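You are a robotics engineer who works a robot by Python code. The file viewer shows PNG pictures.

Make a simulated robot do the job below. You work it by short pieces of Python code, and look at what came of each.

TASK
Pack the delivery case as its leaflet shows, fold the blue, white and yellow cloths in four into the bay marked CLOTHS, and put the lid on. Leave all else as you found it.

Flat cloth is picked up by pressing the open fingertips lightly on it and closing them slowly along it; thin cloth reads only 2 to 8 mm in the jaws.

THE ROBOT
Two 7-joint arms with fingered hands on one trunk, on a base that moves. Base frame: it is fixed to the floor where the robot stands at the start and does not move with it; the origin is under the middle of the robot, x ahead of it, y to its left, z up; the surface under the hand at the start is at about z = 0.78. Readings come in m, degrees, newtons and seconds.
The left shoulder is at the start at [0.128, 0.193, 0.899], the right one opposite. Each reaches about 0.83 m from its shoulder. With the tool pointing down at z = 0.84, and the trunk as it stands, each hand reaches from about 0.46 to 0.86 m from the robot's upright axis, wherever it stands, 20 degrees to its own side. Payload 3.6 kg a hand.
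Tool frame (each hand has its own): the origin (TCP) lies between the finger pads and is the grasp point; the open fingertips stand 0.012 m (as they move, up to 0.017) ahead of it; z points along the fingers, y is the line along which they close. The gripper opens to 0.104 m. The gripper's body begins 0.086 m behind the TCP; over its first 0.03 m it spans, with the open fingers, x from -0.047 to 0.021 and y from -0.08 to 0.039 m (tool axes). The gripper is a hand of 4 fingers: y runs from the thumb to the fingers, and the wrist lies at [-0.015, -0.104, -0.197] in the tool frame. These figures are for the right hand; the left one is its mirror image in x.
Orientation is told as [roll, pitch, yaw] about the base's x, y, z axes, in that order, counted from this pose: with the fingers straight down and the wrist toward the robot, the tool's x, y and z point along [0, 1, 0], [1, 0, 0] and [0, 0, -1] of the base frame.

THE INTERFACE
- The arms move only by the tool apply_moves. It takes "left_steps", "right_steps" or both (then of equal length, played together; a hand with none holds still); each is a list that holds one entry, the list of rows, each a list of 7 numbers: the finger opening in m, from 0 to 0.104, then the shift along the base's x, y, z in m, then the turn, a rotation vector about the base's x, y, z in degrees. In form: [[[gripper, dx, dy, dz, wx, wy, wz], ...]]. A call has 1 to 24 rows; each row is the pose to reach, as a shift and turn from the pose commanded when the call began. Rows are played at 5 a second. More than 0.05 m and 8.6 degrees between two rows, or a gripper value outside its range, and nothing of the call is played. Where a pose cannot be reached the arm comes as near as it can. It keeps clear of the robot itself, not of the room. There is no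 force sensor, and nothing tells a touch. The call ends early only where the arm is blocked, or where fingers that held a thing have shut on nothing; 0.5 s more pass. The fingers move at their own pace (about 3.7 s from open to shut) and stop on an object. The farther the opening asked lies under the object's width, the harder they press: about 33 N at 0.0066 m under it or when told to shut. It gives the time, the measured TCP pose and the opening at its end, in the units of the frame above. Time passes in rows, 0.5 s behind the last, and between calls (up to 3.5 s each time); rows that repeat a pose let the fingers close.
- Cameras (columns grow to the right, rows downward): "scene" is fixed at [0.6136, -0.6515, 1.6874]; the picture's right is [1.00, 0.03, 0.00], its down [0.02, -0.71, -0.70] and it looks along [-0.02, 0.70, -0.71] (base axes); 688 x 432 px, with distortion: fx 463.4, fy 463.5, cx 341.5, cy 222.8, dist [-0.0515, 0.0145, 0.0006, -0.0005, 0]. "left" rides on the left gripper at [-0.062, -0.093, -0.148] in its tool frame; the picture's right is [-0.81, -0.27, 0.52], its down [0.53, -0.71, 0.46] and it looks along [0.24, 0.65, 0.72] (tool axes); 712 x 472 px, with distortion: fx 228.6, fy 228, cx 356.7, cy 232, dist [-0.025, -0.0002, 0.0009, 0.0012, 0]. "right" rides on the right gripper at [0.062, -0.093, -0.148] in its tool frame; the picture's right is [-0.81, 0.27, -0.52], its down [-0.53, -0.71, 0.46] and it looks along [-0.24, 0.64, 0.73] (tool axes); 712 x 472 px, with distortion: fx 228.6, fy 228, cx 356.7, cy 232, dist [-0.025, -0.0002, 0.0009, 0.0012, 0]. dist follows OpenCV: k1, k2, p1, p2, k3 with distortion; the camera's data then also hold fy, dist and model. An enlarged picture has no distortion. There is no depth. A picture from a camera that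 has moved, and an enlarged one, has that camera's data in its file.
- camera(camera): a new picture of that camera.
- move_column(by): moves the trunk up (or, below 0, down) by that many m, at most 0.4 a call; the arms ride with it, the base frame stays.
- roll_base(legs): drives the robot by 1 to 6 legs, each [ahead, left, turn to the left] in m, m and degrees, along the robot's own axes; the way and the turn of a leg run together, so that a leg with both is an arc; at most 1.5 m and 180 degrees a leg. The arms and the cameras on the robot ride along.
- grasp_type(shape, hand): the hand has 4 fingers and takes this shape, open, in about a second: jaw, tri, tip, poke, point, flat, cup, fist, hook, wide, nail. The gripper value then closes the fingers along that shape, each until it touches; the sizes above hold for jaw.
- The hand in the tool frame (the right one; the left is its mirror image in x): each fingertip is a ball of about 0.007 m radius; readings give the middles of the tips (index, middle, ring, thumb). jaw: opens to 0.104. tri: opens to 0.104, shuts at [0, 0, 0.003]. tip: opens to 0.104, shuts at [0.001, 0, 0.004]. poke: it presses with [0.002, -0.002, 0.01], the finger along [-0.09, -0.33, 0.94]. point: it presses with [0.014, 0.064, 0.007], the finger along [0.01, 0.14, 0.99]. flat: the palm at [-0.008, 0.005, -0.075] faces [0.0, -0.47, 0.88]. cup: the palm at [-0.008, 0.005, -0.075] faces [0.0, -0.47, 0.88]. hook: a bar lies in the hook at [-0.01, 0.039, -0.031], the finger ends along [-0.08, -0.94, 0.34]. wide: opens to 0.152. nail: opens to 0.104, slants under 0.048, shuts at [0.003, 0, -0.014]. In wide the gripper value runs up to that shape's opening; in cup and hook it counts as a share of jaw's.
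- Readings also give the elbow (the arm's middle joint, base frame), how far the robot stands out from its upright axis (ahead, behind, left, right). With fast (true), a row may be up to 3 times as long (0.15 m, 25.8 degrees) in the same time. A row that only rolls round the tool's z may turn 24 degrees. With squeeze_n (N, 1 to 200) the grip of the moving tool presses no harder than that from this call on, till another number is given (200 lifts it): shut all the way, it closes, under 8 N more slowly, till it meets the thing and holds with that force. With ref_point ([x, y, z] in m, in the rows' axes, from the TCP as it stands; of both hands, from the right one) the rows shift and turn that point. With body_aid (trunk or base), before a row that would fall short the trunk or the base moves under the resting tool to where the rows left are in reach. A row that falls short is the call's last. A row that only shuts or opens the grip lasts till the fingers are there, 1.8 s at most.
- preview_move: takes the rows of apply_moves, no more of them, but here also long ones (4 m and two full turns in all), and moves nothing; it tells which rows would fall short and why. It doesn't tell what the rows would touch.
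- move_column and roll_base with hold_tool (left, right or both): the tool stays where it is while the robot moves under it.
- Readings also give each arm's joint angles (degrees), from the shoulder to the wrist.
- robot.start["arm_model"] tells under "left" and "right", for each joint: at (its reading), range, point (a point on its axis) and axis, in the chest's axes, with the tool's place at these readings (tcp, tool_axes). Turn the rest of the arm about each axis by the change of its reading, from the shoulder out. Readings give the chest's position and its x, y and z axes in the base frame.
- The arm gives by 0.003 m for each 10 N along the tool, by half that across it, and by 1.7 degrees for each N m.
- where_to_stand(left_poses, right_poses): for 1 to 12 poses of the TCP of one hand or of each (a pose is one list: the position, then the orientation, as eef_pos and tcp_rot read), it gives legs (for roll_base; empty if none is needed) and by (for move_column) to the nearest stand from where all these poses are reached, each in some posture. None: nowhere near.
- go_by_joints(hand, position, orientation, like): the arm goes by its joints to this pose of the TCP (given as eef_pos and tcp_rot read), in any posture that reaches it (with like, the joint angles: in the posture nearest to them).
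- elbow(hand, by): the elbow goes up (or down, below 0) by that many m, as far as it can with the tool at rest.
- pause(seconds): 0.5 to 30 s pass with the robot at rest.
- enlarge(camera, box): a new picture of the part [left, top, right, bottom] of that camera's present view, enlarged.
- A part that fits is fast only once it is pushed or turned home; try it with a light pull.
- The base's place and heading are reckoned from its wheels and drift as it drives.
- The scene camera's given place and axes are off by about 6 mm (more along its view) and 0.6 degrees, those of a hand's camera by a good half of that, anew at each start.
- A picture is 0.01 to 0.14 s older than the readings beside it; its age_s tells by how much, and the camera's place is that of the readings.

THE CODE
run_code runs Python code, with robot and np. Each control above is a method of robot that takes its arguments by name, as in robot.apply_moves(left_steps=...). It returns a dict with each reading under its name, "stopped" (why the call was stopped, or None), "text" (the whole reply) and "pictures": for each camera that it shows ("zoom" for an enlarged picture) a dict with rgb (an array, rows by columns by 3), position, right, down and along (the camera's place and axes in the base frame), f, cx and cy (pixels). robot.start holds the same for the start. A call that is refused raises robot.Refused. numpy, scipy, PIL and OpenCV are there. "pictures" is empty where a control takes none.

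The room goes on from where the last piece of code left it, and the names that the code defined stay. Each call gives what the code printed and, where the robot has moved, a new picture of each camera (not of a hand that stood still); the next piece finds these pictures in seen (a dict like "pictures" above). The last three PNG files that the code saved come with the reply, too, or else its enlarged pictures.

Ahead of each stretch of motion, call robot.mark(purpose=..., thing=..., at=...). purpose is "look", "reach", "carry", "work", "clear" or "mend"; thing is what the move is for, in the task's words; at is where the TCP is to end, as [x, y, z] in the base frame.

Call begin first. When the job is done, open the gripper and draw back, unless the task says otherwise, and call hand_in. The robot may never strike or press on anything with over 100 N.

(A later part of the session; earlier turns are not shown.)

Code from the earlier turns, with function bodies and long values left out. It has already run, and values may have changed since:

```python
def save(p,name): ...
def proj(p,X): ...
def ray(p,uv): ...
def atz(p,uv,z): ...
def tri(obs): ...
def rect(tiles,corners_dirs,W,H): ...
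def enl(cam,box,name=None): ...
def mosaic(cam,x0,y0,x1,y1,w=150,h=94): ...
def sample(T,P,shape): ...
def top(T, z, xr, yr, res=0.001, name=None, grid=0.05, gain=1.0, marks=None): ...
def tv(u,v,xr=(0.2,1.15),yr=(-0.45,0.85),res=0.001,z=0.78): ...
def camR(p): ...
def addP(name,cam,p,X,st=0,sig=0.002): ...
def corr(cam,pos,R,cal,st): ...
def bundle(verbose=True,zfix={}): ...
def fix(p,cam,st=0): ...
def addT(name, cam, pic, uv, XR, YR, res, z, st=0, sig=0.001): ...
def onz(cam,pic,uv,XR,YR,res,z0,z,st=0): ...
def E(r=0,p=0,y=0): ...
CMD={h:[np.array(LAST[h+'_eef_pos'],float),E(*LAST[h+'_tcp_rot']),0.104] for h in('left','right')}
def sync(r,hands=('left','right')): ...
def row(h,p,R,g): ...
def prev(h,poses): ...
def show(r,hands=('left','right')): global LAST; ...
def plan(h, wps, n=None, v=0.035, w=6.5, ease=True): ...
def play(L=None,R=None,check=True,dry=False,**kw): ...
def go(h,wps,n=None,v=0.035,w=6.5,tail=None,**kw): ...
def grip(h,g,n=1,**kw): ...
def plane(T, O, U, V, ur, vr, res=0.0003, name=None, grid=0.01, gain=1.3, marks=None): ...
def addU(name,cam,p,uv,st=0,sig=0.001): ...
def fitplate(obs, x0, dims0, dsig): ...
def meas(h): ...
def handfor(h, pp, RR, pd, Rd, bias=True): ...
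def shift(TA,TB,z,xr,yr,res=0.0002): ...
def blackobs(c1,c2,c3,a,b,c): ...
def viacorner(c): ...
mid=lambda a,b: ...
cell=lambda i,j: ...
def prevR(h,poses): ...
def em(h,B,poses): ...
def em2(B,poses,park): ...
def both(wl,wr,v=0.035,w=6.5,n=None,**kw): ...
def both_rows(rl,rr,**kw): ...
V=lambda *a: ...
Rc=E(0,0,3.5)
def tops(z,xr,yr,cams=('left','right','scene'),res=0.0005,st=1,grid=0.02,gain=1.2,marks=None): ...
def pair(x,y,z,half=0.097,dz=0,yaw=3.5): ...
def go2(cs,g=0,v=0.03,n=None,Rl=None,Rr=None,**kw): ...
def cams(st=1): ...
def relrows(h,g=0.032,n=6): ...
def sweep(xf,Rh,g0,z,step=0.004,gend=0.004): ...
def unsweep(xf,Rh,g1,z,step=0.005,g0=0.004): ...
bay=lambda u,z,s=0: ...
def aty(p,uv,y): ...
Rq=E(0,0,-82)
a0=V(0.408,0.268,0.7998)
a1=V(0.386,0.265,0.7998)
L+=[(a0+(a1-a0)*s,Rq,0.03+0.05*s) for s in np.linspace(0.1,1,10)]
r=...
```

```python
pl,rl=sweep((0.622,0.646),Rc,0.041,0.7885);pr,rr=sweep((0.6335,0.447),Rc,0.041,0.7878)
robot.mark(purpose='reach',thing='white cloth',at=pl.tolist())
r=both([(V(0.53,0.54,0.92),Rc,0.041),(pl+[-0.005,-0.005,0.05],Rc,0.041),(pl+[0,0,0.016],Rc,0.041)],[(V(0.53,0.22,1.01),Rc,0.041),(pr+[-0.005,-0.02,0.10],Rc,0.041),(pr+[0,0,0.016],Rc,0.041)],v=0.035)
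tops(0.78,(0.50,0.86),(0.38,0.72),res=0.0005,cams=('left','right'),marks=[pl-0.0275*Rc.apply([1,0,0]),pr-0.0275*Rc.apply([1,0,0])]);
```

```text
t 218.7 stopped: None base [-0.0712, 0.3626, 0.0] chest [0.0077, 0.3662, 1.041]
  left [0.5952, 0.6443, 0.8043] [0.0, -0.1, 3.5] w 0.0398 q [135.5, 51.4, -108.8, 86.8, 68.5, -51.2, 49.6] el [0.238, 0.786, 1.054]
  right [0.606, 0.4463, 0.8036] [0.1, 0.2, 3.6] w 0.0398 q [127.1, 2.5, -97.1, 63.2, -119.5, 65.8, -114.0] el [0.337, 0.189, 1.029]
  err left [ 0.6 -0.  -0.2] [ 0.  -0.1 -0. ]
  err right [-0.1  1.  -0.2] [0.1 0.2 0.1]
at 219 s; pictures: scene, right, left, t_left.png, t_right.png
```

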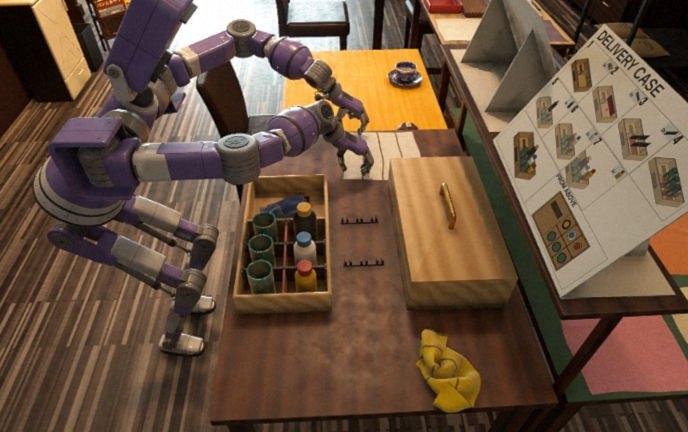

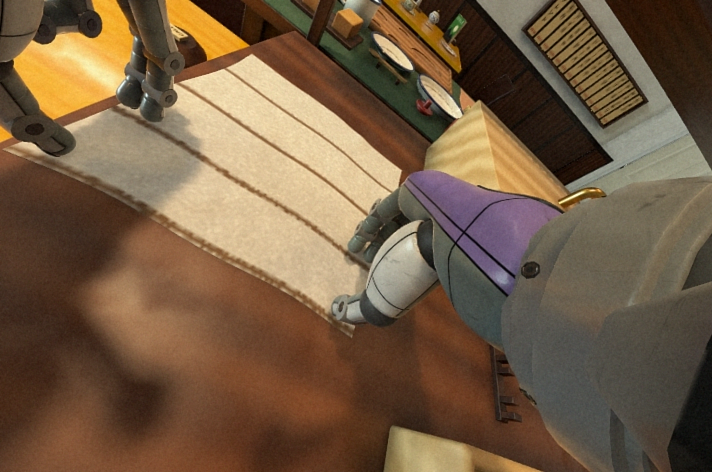

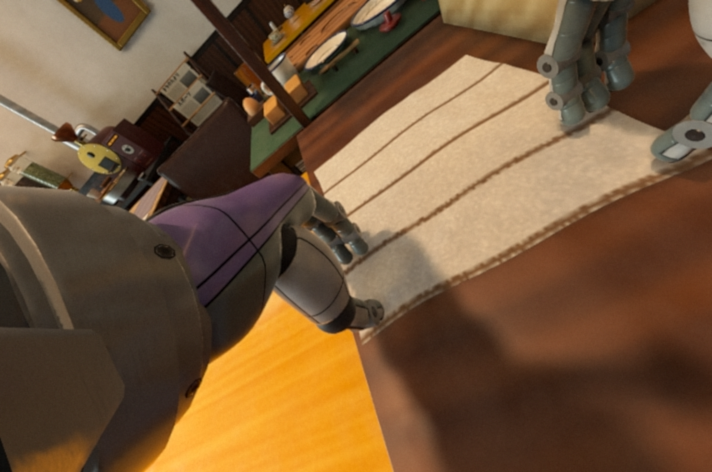

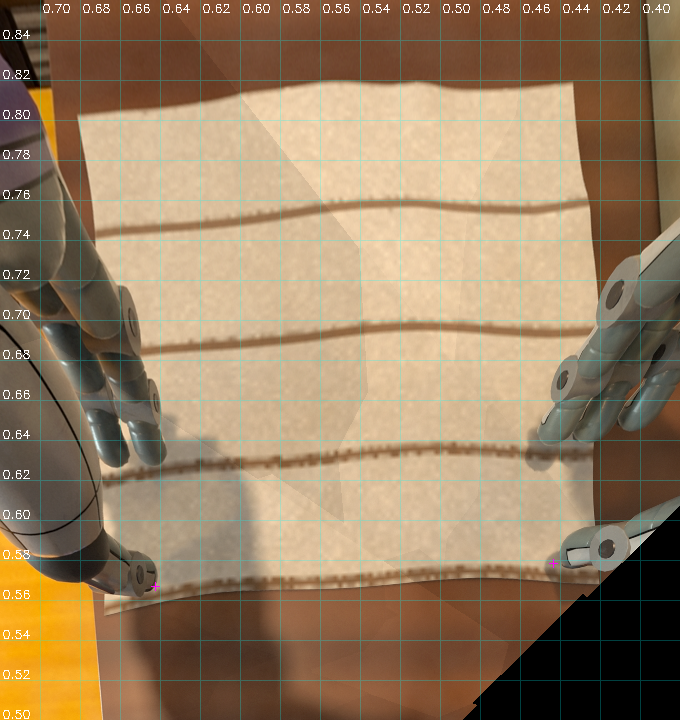

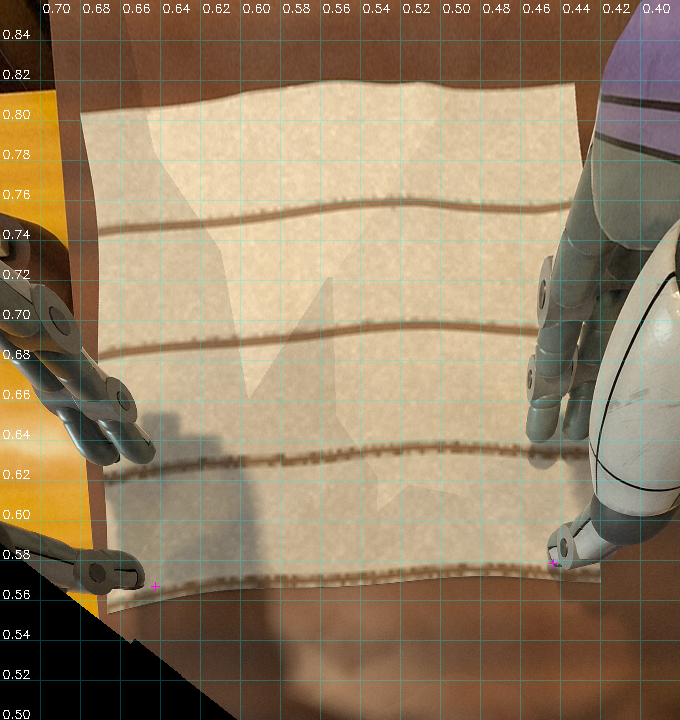

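```python
pl,rl=sweep((0.626,0.646),Rc,0.041,0.7885);pr,rr=sweep((0.637,0.447),Rc,0.041,0.7878)
r=both_rows([(pl+[0,0,z],Rc,0.041) for z in(0.008,0.003,0)]+rl,[(pr+[0,0,z],Rc,0.041) for z in(0.008,0.003,0)]+rr,squeeze_n=20,check=False)
print(r['left_fingertips'],r['right_fingertips'])
robot.mark(purpose='work',thing='white cloth',at=[0.61,0.64,0.84])
a,b=CMD['left'][0],CMD['right'][0]
r=both([(a+[0,0,0.012],Rc,0),(a+[0,-0.004,0.05],Rc,0)],[(b+[0,0,0.012],Rc,0),(b+[0,0.0,0.05],Rc,0)],v=0.016)
print(r['left_fingertips'],r['right_fingertips'])
```

```text
t 221.8 stopped: None base [-0.0712, 0.3626, 0.0] chest [0.007, 0.3659, 1.0401]
  left [0.6179, 0.6451, 0.7925] [-0.1, -0.4, 3.5] w 0.0 q [133.9, 47.4, -109.6, 79.3, 71.0, -47.9, 46.5] el [0.254, 0.77, 1.048]
  right [0.6282, 0.4473, 0.7912] [0.1, -0.1, 3.6] w 0.0074 q [125.2, -1.1, -97.0, 53.4, -118.7, 62.2, -119.3] el [0.336, 0.209, 1.018]
  err left [ 0.9 -0.4  4. ] [-0.1 -0.4 -0. ]
  err right [0.2 0.8 3.4] [ 0.1 -0.1  0.1]
[[-0.0092, 0.0049, 0.0053], [0.0091, 0.0046, 0.0042], [0.0251, -0.0068, -0.0554], [-0.0001, -0.0037, 0.0042]] [[0.0074, 0.0104, 0.003], [-0.0102, 0.0079, 0.0027], [-0.0269, 0.0078, -0.0001], [0.0004, -0.002, 0.0]]
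t 223.1 stopped: stopped in row 5 (left hand): the held thing left the tool; the commanded pose is now the measured one base [-0.0712, 0.3626, 0.0] chest [0.0079, 0.3662, 1.0399]
  left [0.6173, 0.6438, 0.8194] [-0.1, -0.1, 3.5] w 0.0 q [136.3, 47.8, -107.9, 80.0, 73.0, -51.5, 44.7] el [0.251, 0.772, 1.058]
  right [0.6285, 0.4472, 0.8191] [0.1, 0.1, 3.6] w 0.0055 q [127.9, -0.8, -95.6, 54.0, -116.6, 64.7, -120.7] el [0.336, 0.208, 1.033]
clock: 223.1
left_eef_pos: [0.6173, 0.6438, 0.8194]
left_tcp_rot: [-0.1, -0.1, 3.5]
left_width: 0.0
left_shape: tri
left_fingertips: [[-0.0092, 0.0049, 0.0053], [0.0094, -0.0004, 0.0019], [0.0244, -0.0058, -0.06], [-0.0009, -0.0013, 0.0019]]
left_joint angles: [136.3, 47.8, -107.9, 80.0, 73.0, -51.5, 44.7]
left_elbow: [0.251, 0.772, 1.058]
right_eef_pos: [0.6285, 0.4472, 0.8191]
right_tcp_rot: [0.1, 0.1, 3.6]
right_width: 0.0055
right_shape: jaw
right_fingertips: [[0.0048, 0.0107, 0.0043], [-0.0109, 0.0081, 0.0031], [-0.027, 0.0038, -0.0003], [0.0005, -0.0019, -0.0005]]
right_joint angles: [127.9, -0.8, -95.6, 54.0, -116.6, 64.7, -120.7]
right_elbow: [0.336, 0.208, 1.033]
left joints allow a turn about the tool's z of: [70.0, -90.0]
right joints allow a turn about the tool's z of: [30.0, -30.0]
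trunk travel left (down, up): [-0.256, 0.281]
robot x, y, heading: [-0.0712, 0.3626, 0.0]
stands out: [0.75, 0.29, 0.48, 0.26]
chest position: [0.0079, 0.3662, 1.0399]
chest axes: [[0.8042, 0.0017, -0.5944], [-0.0021, 1.0, 0.0], [0.5944, 0.0013, 0.8042]]
stopped in row 5 (left hand): the held thing left the tool; the commanded pose is now the measured one
Traceback (most recent call last):
  File "code90", line 7, in <module>
    r=both([(a+[0,0,0.012],Rc,0),(a+[0,-0.004,0.05],Rc,0)],[(b+[0,0,0.012],Rc,0),(b+[0,0.0,0.05],Rc,0)],v=0.016)
  File "code61", line 4, in both
    return play(L=plan('left',wl,N,v,w),R=plan('right',wr,N,v,w),**kw)
  File "code11", line 38, in play
    show(r,list(tr));print(r['text']);sync(r,list(tr));raise RuntimeError('stopped')
                                                       ^^^^^^^^^^^^^^^^^^^^^^^^^^^^^
RuntimeError: stopped
at 223 s; pictures: scene, right, left
```

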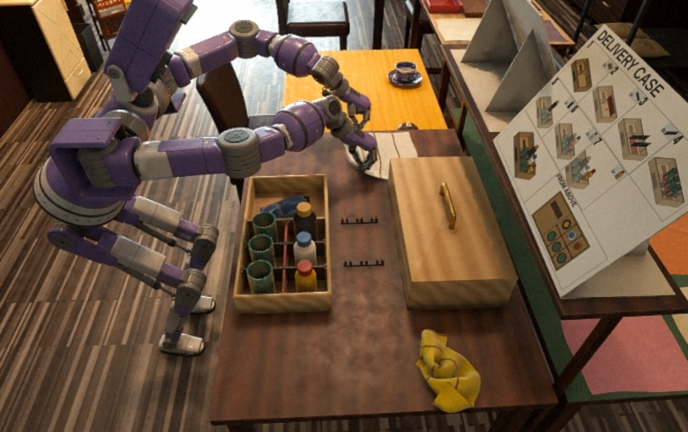

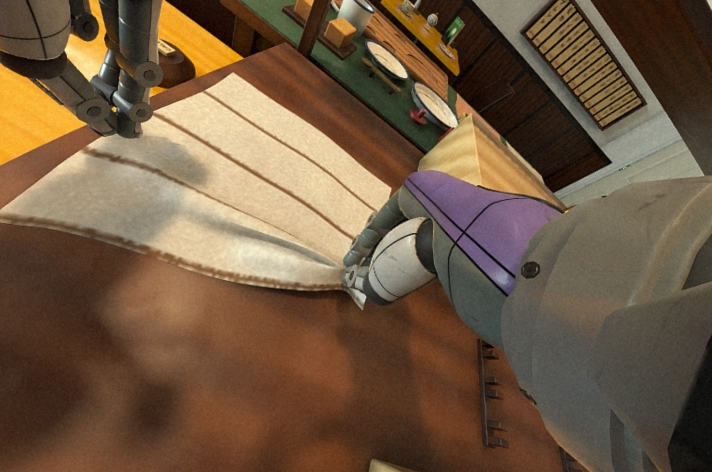

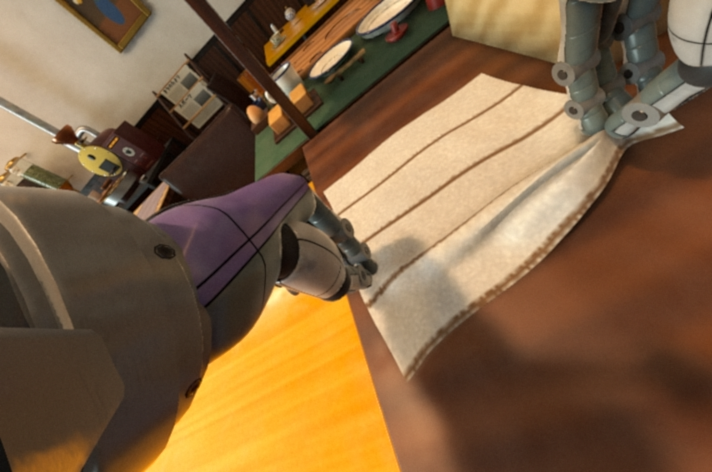

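```python
tops(0.78,(0.52,0.70),(0.56,0.72),res=0.0003,cams=('left','right'),grid=0.01);
```

```text
at 223 s; pictures: t_left.png, t_right.png
```

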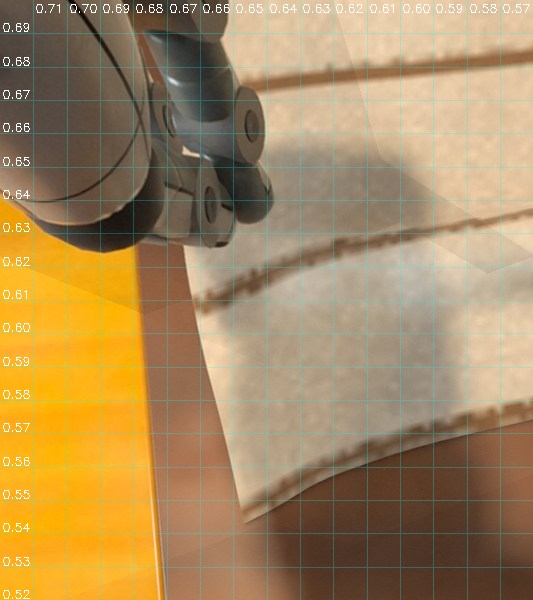

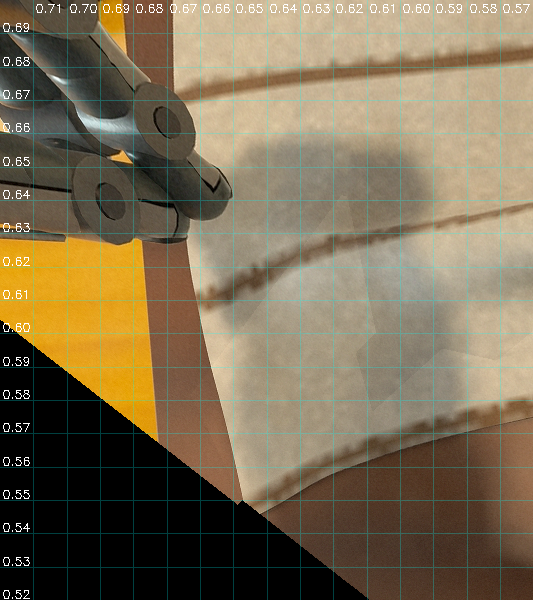

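```python
Rl=E(0,0,11)*E(0,-3,0)
def sweep(xf,Rh,g0,z,step=0.004,gend=0.004):
    d=Rh.apply([1,0,0]);d[2]=0;d/=np.linalg.norm(d);rows=[]
    for g in list(np.arange(g0-step,0.011,-step))+[0,0,0]:
        gg=g if g>0 else gend
        p=np.array([xf[0],xf[1],z])-d*(gg/2+0.007);rows.append((p,Rh,float(g)))
    return np.array([xf[0],xf[1],z])-d*(g0/2+0.007),rows
pl,rl=sweep((0.623,0.6395),Rl,0.043,0.7882)
robot.mark(purpose='mend',thing='white cloth',at=pl.tolist())
CMD['right'][2]=0
L=plan('left',[(pl+[0,0,0.014],Rl,0.043)],n=7)+[(pl+[0,0,z],Rl,0.043) for z in(0.007,0.002,0)]
r=play(L=L+rl,squeeze_n=20);print(r['left_fingertips'])
enl('right',[20,60,220,220],'a1.png');
```

```text
t 227.9 stopped: None base [-0.0712, 0.3626, 0.0] chest [0.0076, 0.3661, 1.04]
  left [0.6138, 0.6374, 0.7903] [-0.1, -3.1, 10.7] w 0.009 q [132.8, 47.7, -108.3, 84.8, 59.7, -52.6, 62.5] el [0.253, 0.772, 1.044]
  err left [-0.4 -0.4  2.1] [-0.1 -0.1 -0.3]
[[-0.0076, 0.0094, 0.0026], [0.0088, 0.0077, 0.0001], [0.0257, -0.0058, -0.0639], [-0.0022, -0.0005, -0.0009]]
at 228 s; pictures: scene, left, a1.png
```

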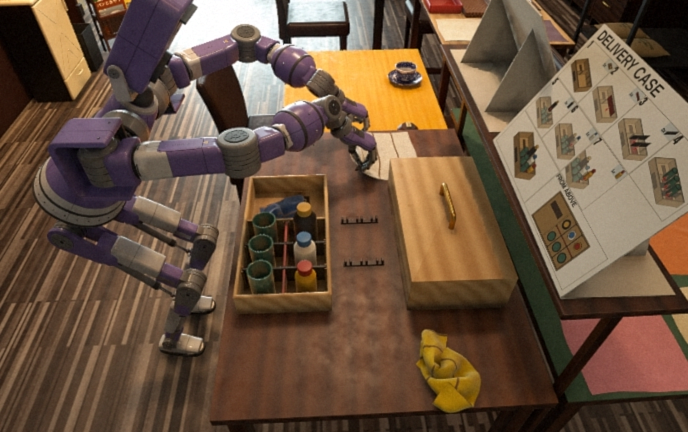

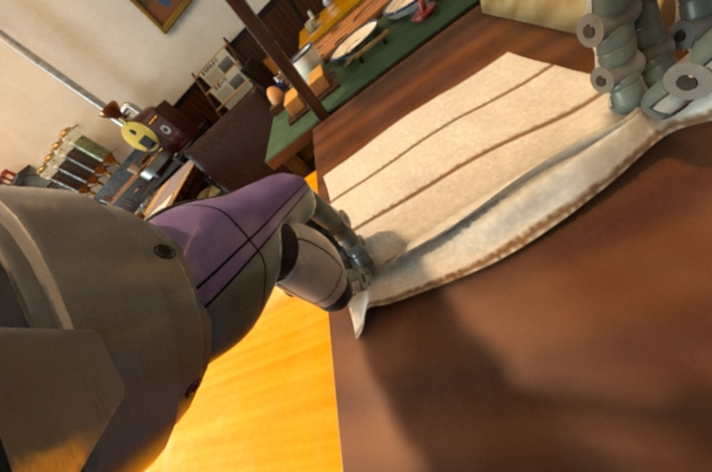

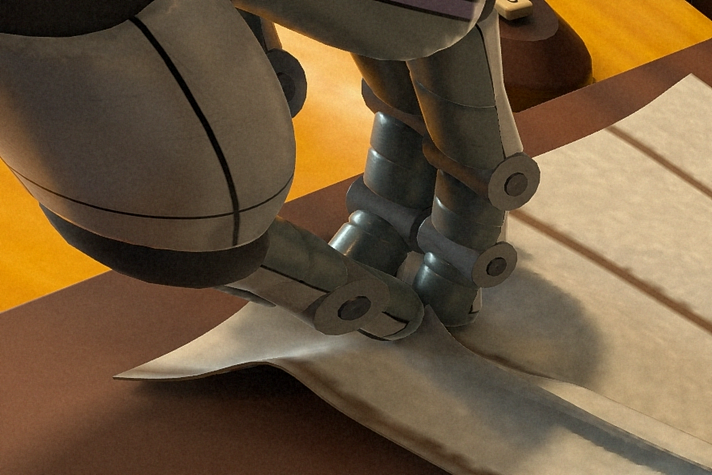

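```python
robot.mark(purpose='work',thing='white cloth',at=[0.45,0.62,1.0])
a=CMD['left'][0]
r=both([(a+[0,0,0.012],Rl,0),(V(0.61,0.636,0.85),E(0,0,6),0)],[(V(0.625,0.446,0.825),Rc,0),(V(0.62,0.444,0.85),Rc,0)],v=0.016)
print(r['left_fingertips'],r['right_fingertips'])
```

```text
t 230.0 stopped: None base [-0.0712, 0.3626, 0.0] chest [0.0078, 0.3662, 1.0407]
  left [0.6098, 0.6361, 0.8501] [0.1, -0.2, 5.9] w 0.0043 q [138.9, 48.3, -106.0, 83.3, 71.9, -57.1, 48.5] el [0.248, 0.773, 1.07]
  right [0.62, 0.4447, 0.8501] [0.1, 0.1, 3.6] w 0.0055 q [130.9, 1.1, -94.4, 58.2, -115.2, 67.9, -119.9] el [0.336, 0.197, 1.051]
  err left [-0.2  0.1  0.1] [ 0.1 -0.2 -0.1]
  err right [0.  0.7 0.1] [0.1 0.1 0.1]
[[-0.0079, 0.0102, 0.0044], [0.0103, 0.0059, 0.0028], [0.0246, -0.0049, -0.0659], [-0.002, -0.0015, 0.0001]] [[0.0048, 0.0107, 0.0043], [-0.0109, 0.0081, 0.0031], [-0.027, 0.0038, -0.0003], [0.0005, -0.0019, -0.0005]]
at 230 s; pictures: scene, right, left
```

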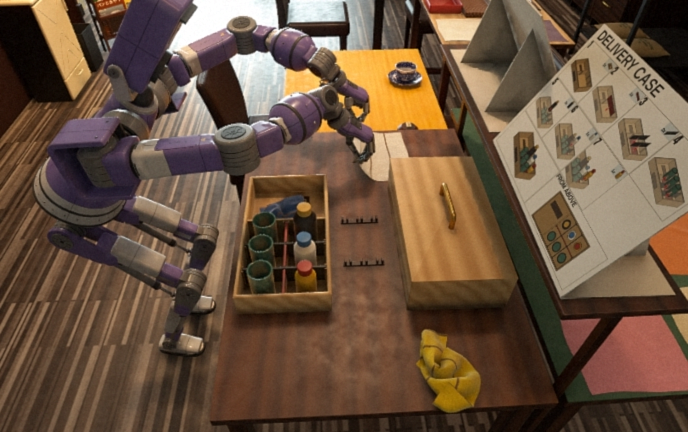

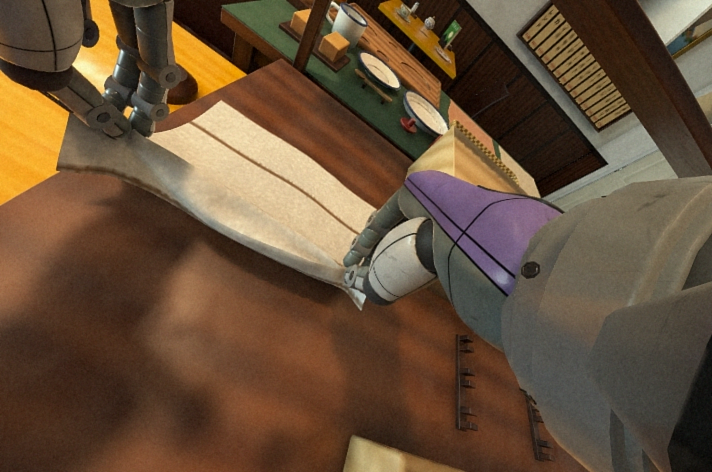

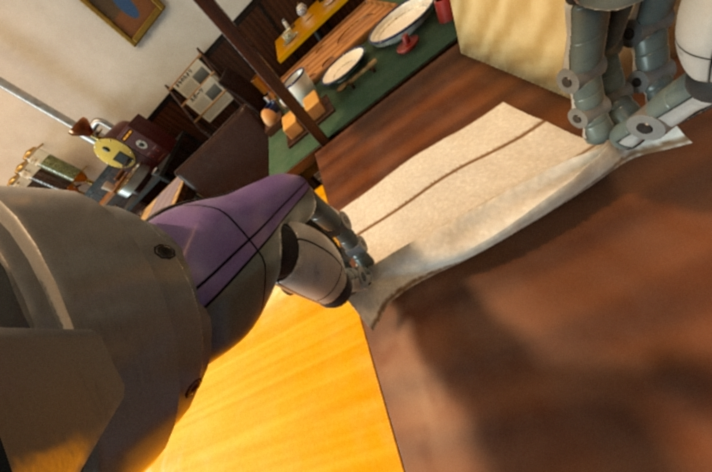

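```python
robot.mark(purpose='work',thing='white cloth',at=[0.56,0.625,0.85])
H=0.097
r=go2([(0.575,0.535,0.94,H),(0.47,0.523,1.0,H),(0.39,0.516,0.992,H)],v=0.028)
enl('scene',[240,70,390,200],'a2.png')
r=go2([(0.40,0.517,0.966,H),(0.455,0.52,0.956,H),(0.50,0.523,0.928,H),(0.53,0.525,0.895,H),(0.557,0.526,0.868,H),(0.567,0.527,0.848,H)],v=0.02)
tops(0.78,(0.40,0.66),(0.36,0.70),cams=('left','right'));
```

```text
t 233.3 stopped: None base [-0.0712, 0.3626, 0.0] chest [0.0078, 0.3662, 1.0406]
  left [0.3838, 0.6129, 0.9922] [0.1, 0.1, 3.6] w 0.0043 q [149.8, 72.1, -80.1, 129.7, 83.8, -92.1, 59.9] el [0.134, 0.847, 1.082]
  right [0.3963, 0.4192, 0.9923] [0.1, 0.1, 3.5] w 0.0055 q [149.8, 17.0, -82.4, 111.8, -100.8, 95.9, -89.5] el [0.304, 0.111, 1.154]
  err left [-0.3  0.1  0.2] [0.1 0.1 0.1]
  err right [0.4 0.  0.3] [ 0.1  0.1 -0. ]
t 237.8 stopped: None base [-0.0712, 0.3626, 0.0] chest [0.008, 0.3662, 1.0396]
  left [0.5609, 0.6235, 0.8477] [0.1, -0.1, 3.5] w 0.0043 q [130.3, 56.1, -92.1, 98.0, 64.1, -65.6, 51.3] el [0.221, 0.802, 1.04]
  right [0.572, 0.4302, 0.8476] [0.0, -0.1, 3.6] w 0.0055 q [132.1, 9.5, -95.0, 78.2, -118.6, 72.9, -108.8] el [0.336, 0.152, 1.056]
  err left [-0.2 -0.3 -0.3] [ 0.1 -0.1  0. ]
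  err right [-0.9  0.  -0.4] [ 0.  -0.1  0.1]
at 238 s; pictures: scene, right, left, a2.png, t_left.png, t_right.png
```

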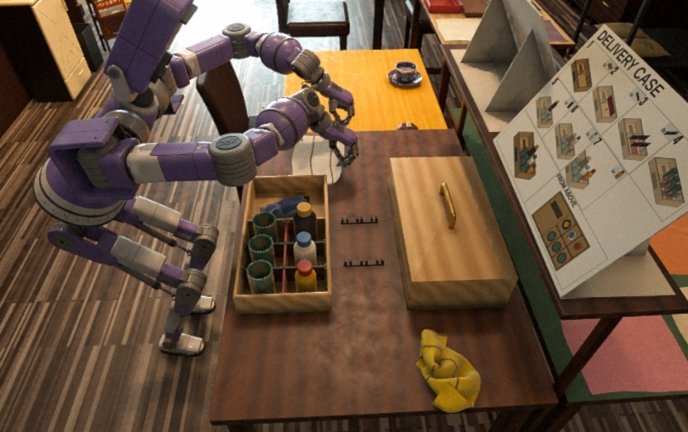

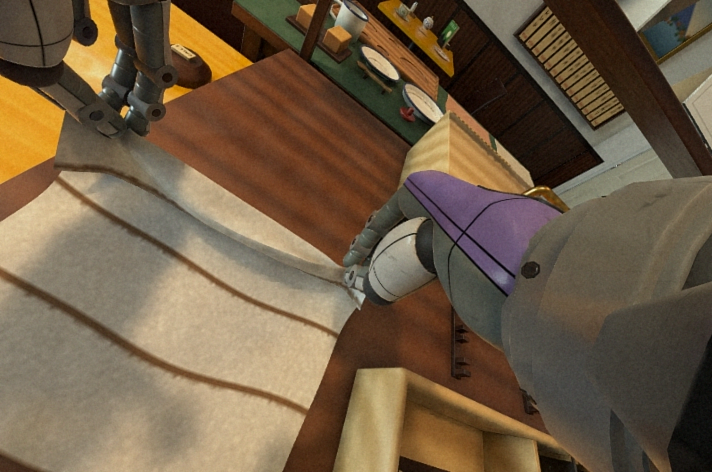

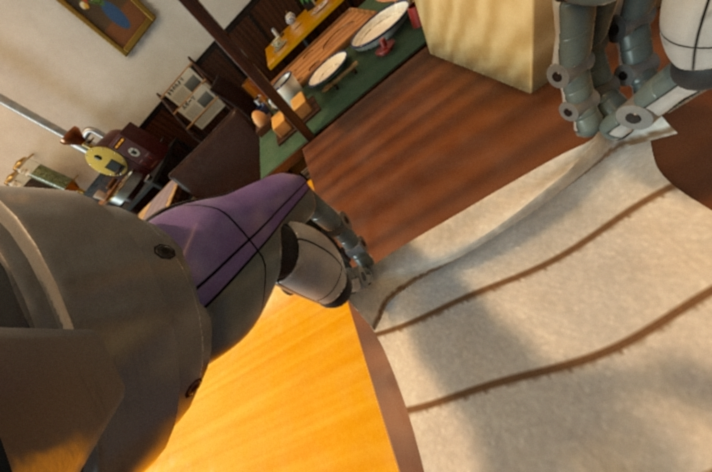

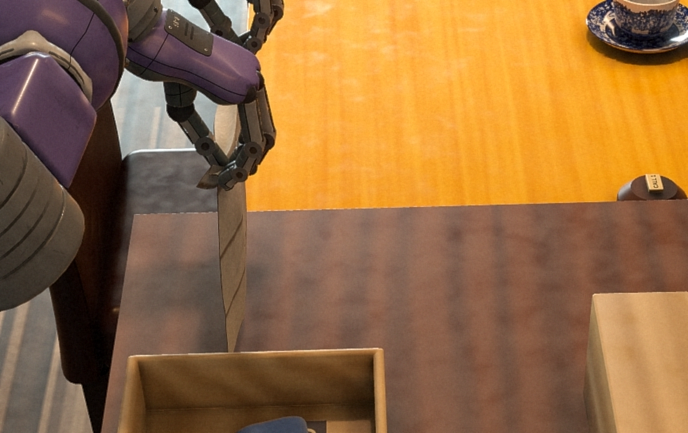

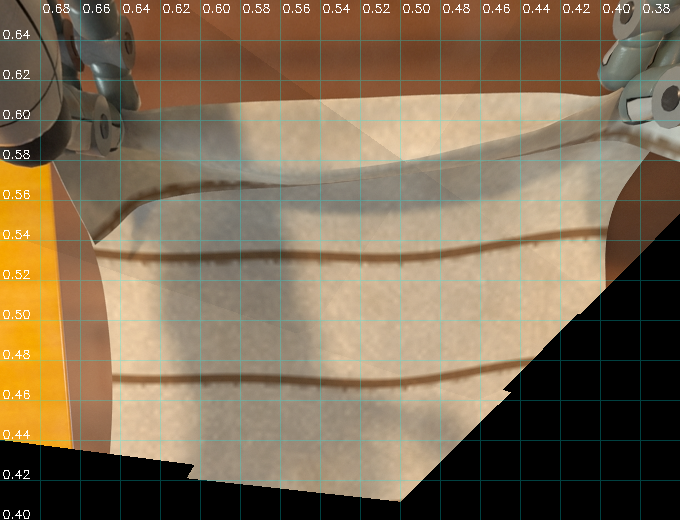

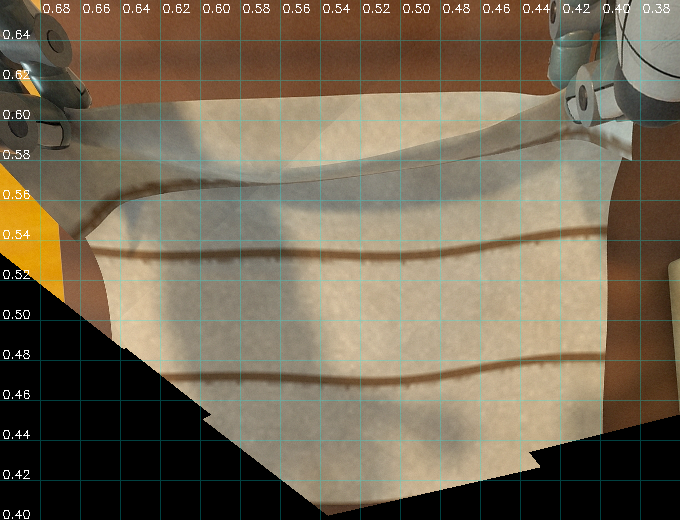

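```python
Rf=E(0,0,3)*E(0,-2,0)
xl=(0.480,0.608);xr=(0.491,0.419)
fl=V(xl[0]-0.009,xl[1],0.7925);fr=V(xr[0]-0.009,xr[1],0.7918)
robot.mark(purpose='work',thing='white cloth',at=fl.tolist())
r=both([(V(0.535,0.619,0.842),Rc,0),(fl+[0.022,0.004,0.04],Rf,0),(fl+[0,0,0.022],Rf,0),(fl,Rf,0)],[(V(0.547,0.426,0.842),Rc,0),(fr+[0.022,0.003,0.04],Rf,0),(fr+[0,0,0.022],Rf,0),(fr,Rf,0)],v=0.017)
tops(0.784,(0.37,0.60),(0.36,0.68),cams=('left','right'),res=0.0004);
```

```text
t 240.3 stopped: None base [-0.0712, 0.3626, 0.0] chest [0.007, 0.3661, 1.0429]
  left [0.4705, 0.6081, 0.7931] [0.1, -1.7, 3.1] w 0.0043 q [122.4, 66.8, -94.1, 121.5, 49.1, -66.0, 67.5] el [0.172, 0.834, 1.019]
  right [0.481, 0.4189, 0.7929] [0.1, -1.9, 3.0] w 0.0055 q [128.2, 16.1, -100.2, 104.0, -130.1, 79.1, -87.7] el [0.332, 0.115, 1.036]
  err left [-0.5  0.1  0.6] [0.1 0.3 0.1]
  err right [-1.  -0.1  1.1] [0.1 0.1 0. ]
at 240 s; pictures: scene, right, left, t_left.png, t_right.png
```

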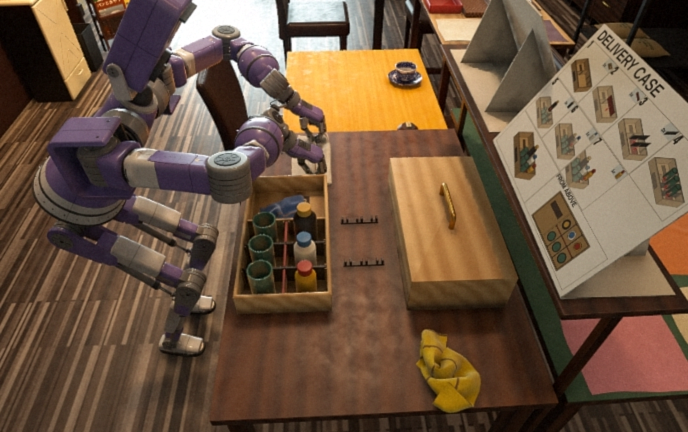

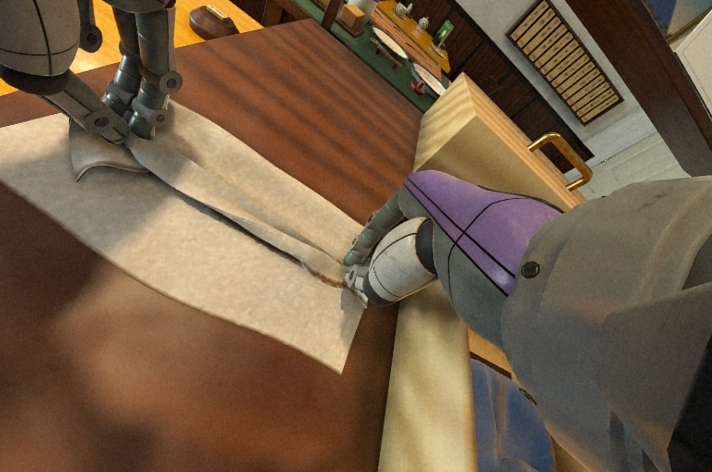

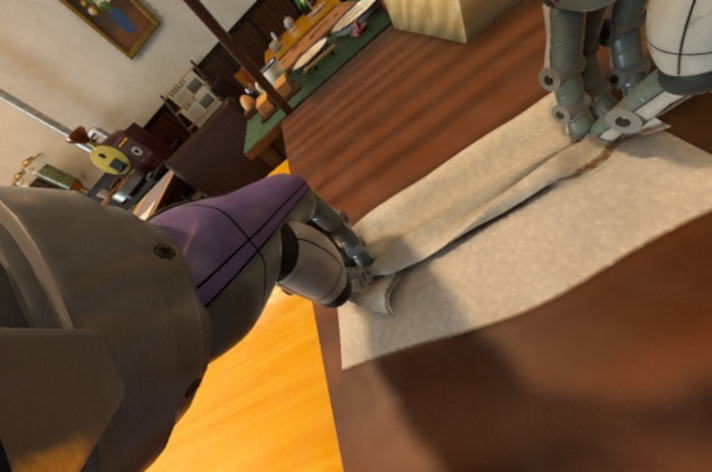

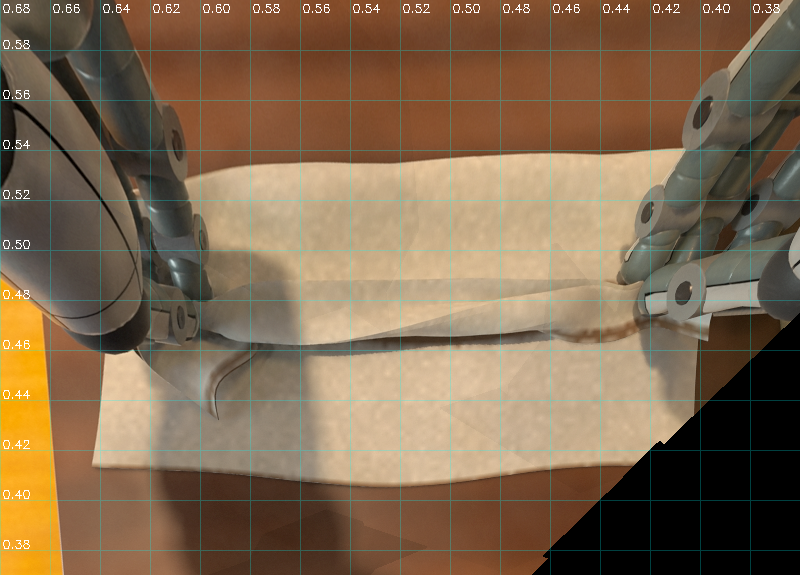

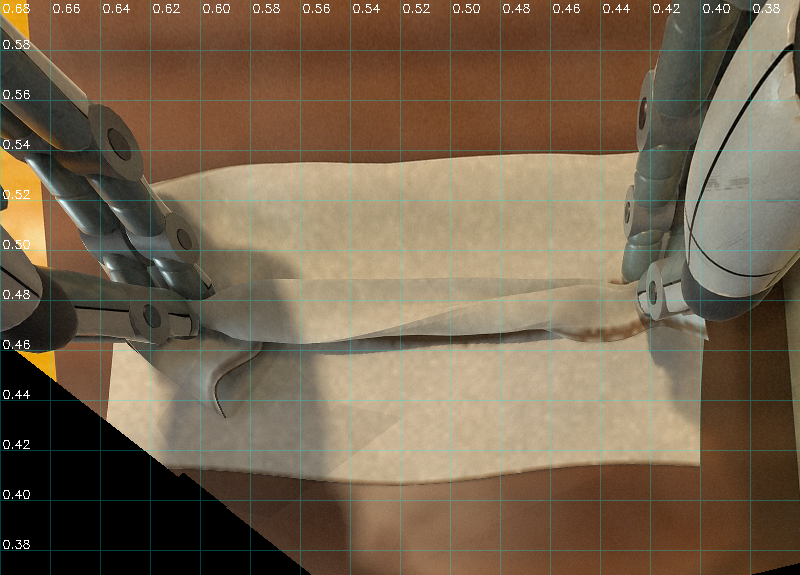

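```python
robot.mark(purpose='mend',thing='white cloth',at=fl.tolist())
r=both([(fl+[0,0.004,0.02],Rf,0),(fl+[-0.004,0.010,0.04],Rf,0)],[(fr+[0,0.0,0.02],Rf,0),(fr+[-0.004,0.0,0.04],Rf,0)],v=0.017)
enl('right',[20,90,400,340],'a1.png');enl('scene',[260,110,360,190],'a2.png');
```

```text
t 241.8 stopped: None base [-0.0712, 0.3626, 0.0] chest [0.0072, 0.3662, 1.0428]
  left [0.4666, 0.6178, 0.8333] [0.1, -1.7, 3.0] w 0.0043 q [126.1, 69.2, -90.5, 122.7, 55.7, -69.3, 62.9] el [0.16, 0.84, 1.03]
  right [0.4772, 0.4196, 0.8316] [0.1, -1.8, 3.0] w 0.0055 q [131.8, 16.5, -97.0, 105.2, -125.4, 81.8, -89.4] el [0.33, 0.113, 1.057]
  err left [-0.4 -0.2  0.8] [0.1 0.3 0. ]
  err right [-0.8  0.6 -0.2] [0.1 0.2 0. ]
at 242 s; pictures: scene, right, left, a1.png, a2.png
```

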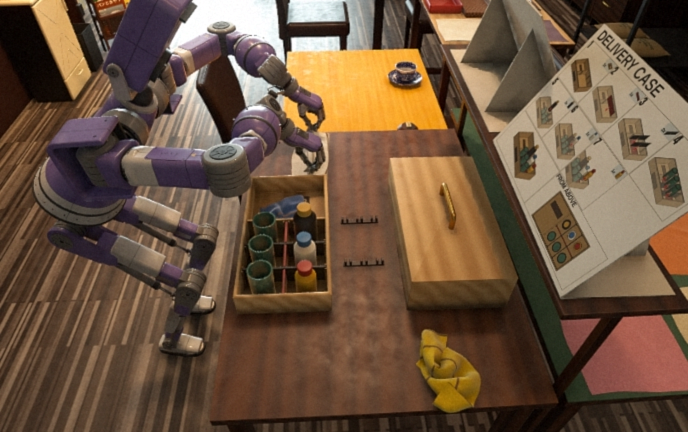

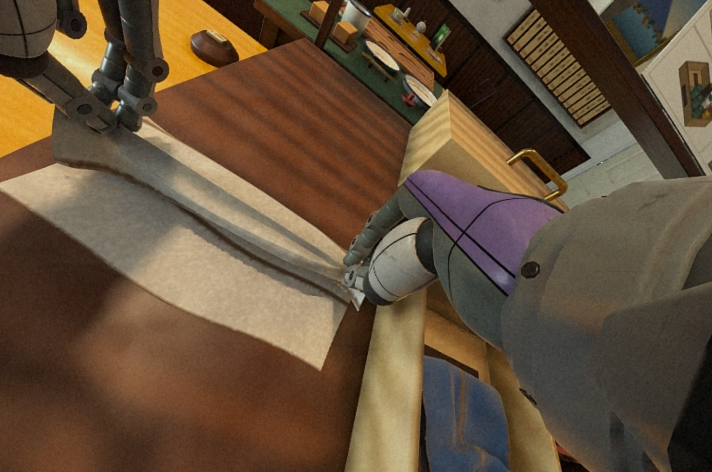

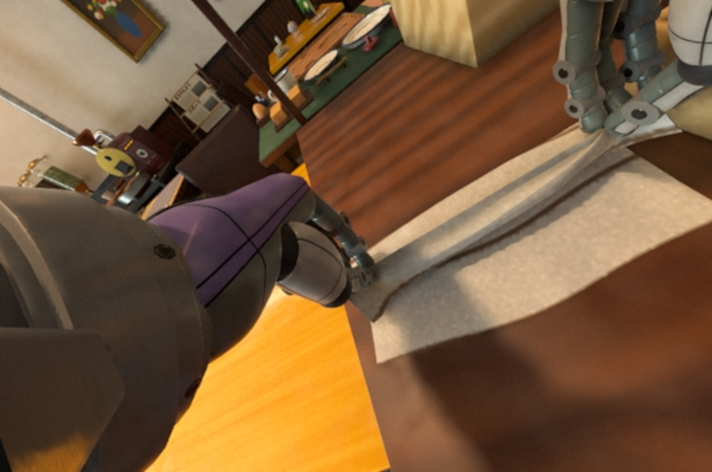

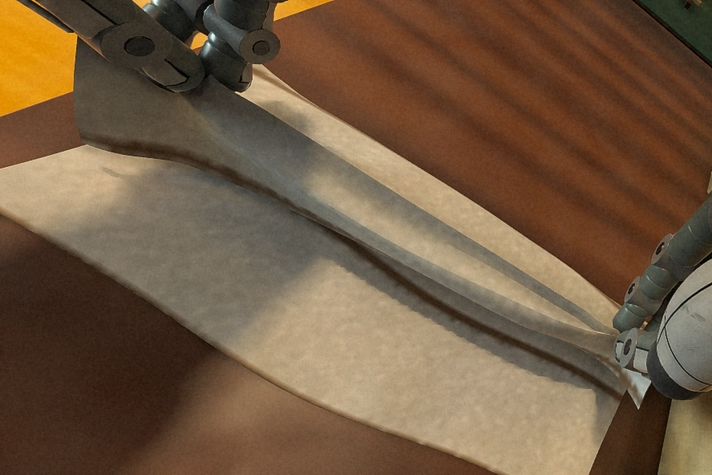

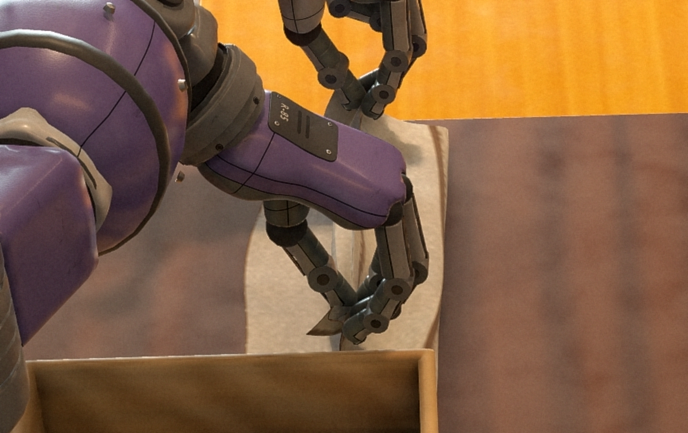

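```python
Rk=E(0,0,3)*E(0,26,0)
fl=V(xl[0]-0.009,0.615,0.7925);fr=V(xr[0]-0.009,0.419,0.7918)
r=both([(fl+[-0.016,0.002,0.036],Rk,0),(fl+[-0.006,0,0.015],Rk,0),(fl+[0,0,0.005],E(0,0,3)*E(0,14,0),0)],[(fr+[-0.016,0,0.036],Rk,0),(fr+[-0.006,0,0.015],Rk,0),(fr+[0,0,0.005],E(0,0,3)*E(0,14,0),0)],v=0.015,w=6.5)
enl('right',[20,90,400,340],'a1.png');enl('scene',[260,110,360,190],'a2.png');
```

```text
t 244.4 stopped: None base [-0.0712, 0.3626, 0.0] chest [0.0077, 0.3662, 1.0404]
  left [0.4712, 0.6151, 0.7976] [-0.1, 14.0, 3.0] w 0.0043 q [128.0, 61.0, -94.6, 108.2, 71.4, -72.2, 53.4] el [0.2, 0.818, 1.031]
  right [0.4811, 0.4191, 0.7975] [0.0, 14.1, 3.1] w 0.0051 q [129.1, 13.6, -96.0, 90.4, -109.9, 78.8, -103.1] el [0.334, 0.129, 1.04]
  err left [0.2 0.1 0.1] [-0.1 -0.   0. ]
  err right [-0.9  0.1  0.7] [-0.   0.1  0.1]
at 245 s; pictures: scene, right, left, a1.png, a2.png
```

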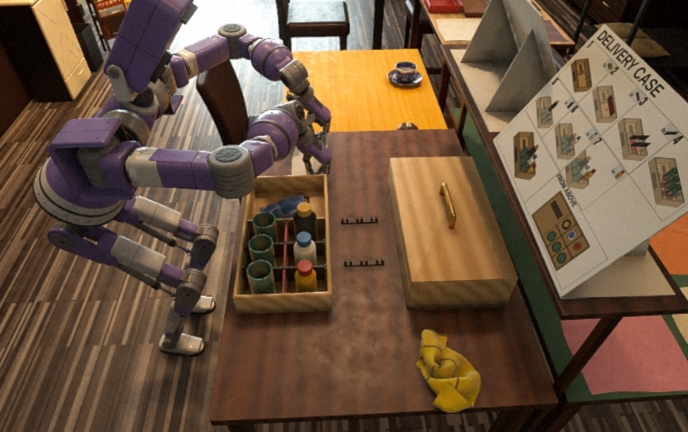

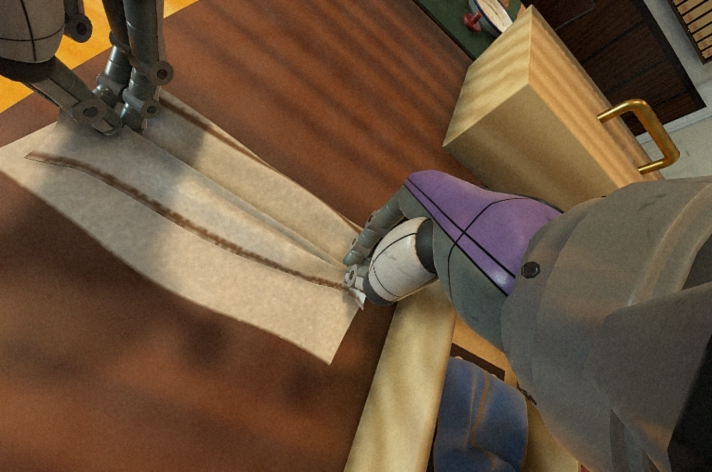

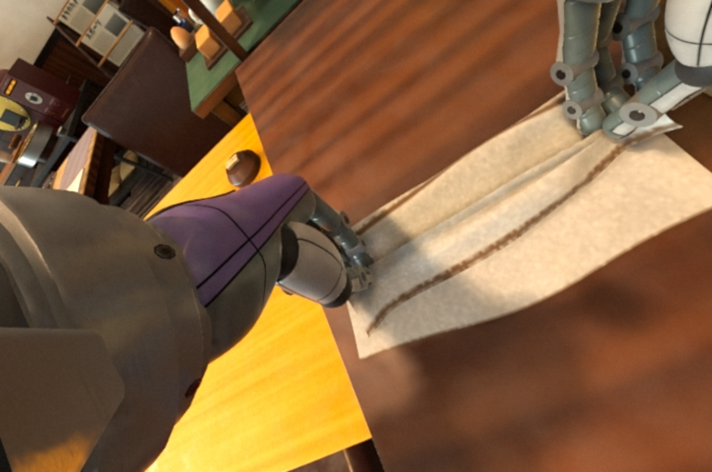

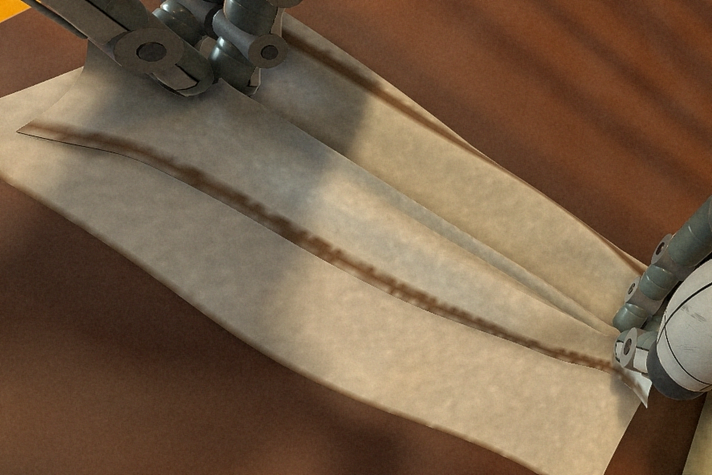

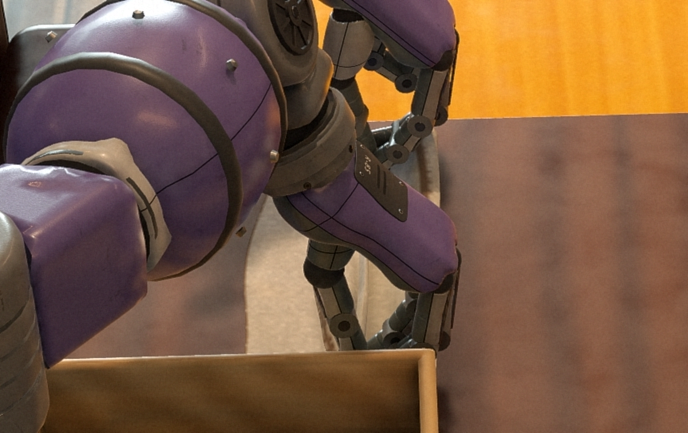

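```python
robot.mark(purpose='work',thing='white cloth',at=fl.tolist())
R7=E(0,0,3)*E(0,7,0);R0_=E(0,0,3)*E(0,-0.5,0)
def relax(f,g1,z):
    d=E(0,0,3).apply([1,0,0]);xf=f+d*0.015
    return [(f+[0.002,0,0.005],R7,0.008),(V(xf[0],xf[1],f[2]+0.003)-d*0.013,R0_,0.012),(V(xf[0],xf[1],z)-d*0.013,R0_,0.012)]+unsweep(xf,R0_,g1,z,g0=0.012)
Lr=relax(fl,0.032,0.790);Rr=relax(fr,0.042,0.7893)
r=both_rows(Lr,Rr,check=False);print(r['left_fingertips'],r['right_fingertips'])
robot.mark(purpose='clear',thing='white cloth',at=[0.48,0.62,0.86])
a,b=CMD['left'][0],CMD['right'][0]
try: r=both([(a+[0,0,0.02],R0_,0.04),(a+[0.0,0.005,0.07],E(0,0,-15),0.04)],[(b+[0,0,0.02],R0_,0.046),(b+[0.01,-0.01,0.10],E(0,0,0),0.046)],v=0.025)
except RuntimeError as e: print(e)
tops(0.784,(0.37,0.60),(0.36,0.68),cams=('left','right'),res=0.0004);
```

```text
t 246.8 stopped: None base [-0.0712, 0.3626, 0.0] chest [0.0076, 0.3661, 1.0404]
  left [0.463, 0.6142, 0.7901] [0.0, -0.5, 3.1] w 0.0238 q [123.4, 68.3, -94.9, 122.2, 50.8, -65.7, 66.4] el [0.165, 0.838, 1.018]
  right [0.4692, 0.4183, 0.7919] [0.2, -0.6, 2.8] w 0.046 q [129.5, 16.2, -100.7, 105.8, -128.1, 79.7, -86.3] el [0.332, 0.115, 1.039]
  err left [-0.  -0.4  0.3] [-0.   0.   0.1]
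  err right [ 0.2 -0.   2.8] [ 0.2 -0.1 -0.2]
[[-0.0081, 0.0132, 0.001], [0.0084, 0.0145, 0.0006], [0.0245, -0.007, -0.0592], [-0.002, -0.0028, -0.0033]] [[0.0054, 0.0271, 0.0039], [-0.0117, 0.0284, 0.0025], [-0.0284, 0.0281, 0.0003], [0.0, -0.0342, 0.0034]]
t 248.8 stopped: None base [-0.0712, 0.3626, 0.0] chest [0.0084, 0.3661, 1.0384]
  left [0.4629, 0.6193, 0.8599] [0.1, 0.0, -15.0] w 0.0386 q [132.8, 72.3, -91.3, 118.4, 73.2, -62.0, 35.7] el [0.145, 0.847, 1.039]
  right [0.478, 0.4083, 0.8894] [0.2, 0.0, 0.2] w 0.0452 q [138.6, 17.7, -92.6, 103.9, -115.6, 85.9, -92.3] el [0.324, 0.107, 1.089]
  err left [-0.1 -0.3  0.1] [ 0.1 -0.   0. ]
  err right [-1.  -0.   0.3] [0.2 0.  0.2]
at 249 s; pictures: scene, right, left, t_left.png, t_right.png
```

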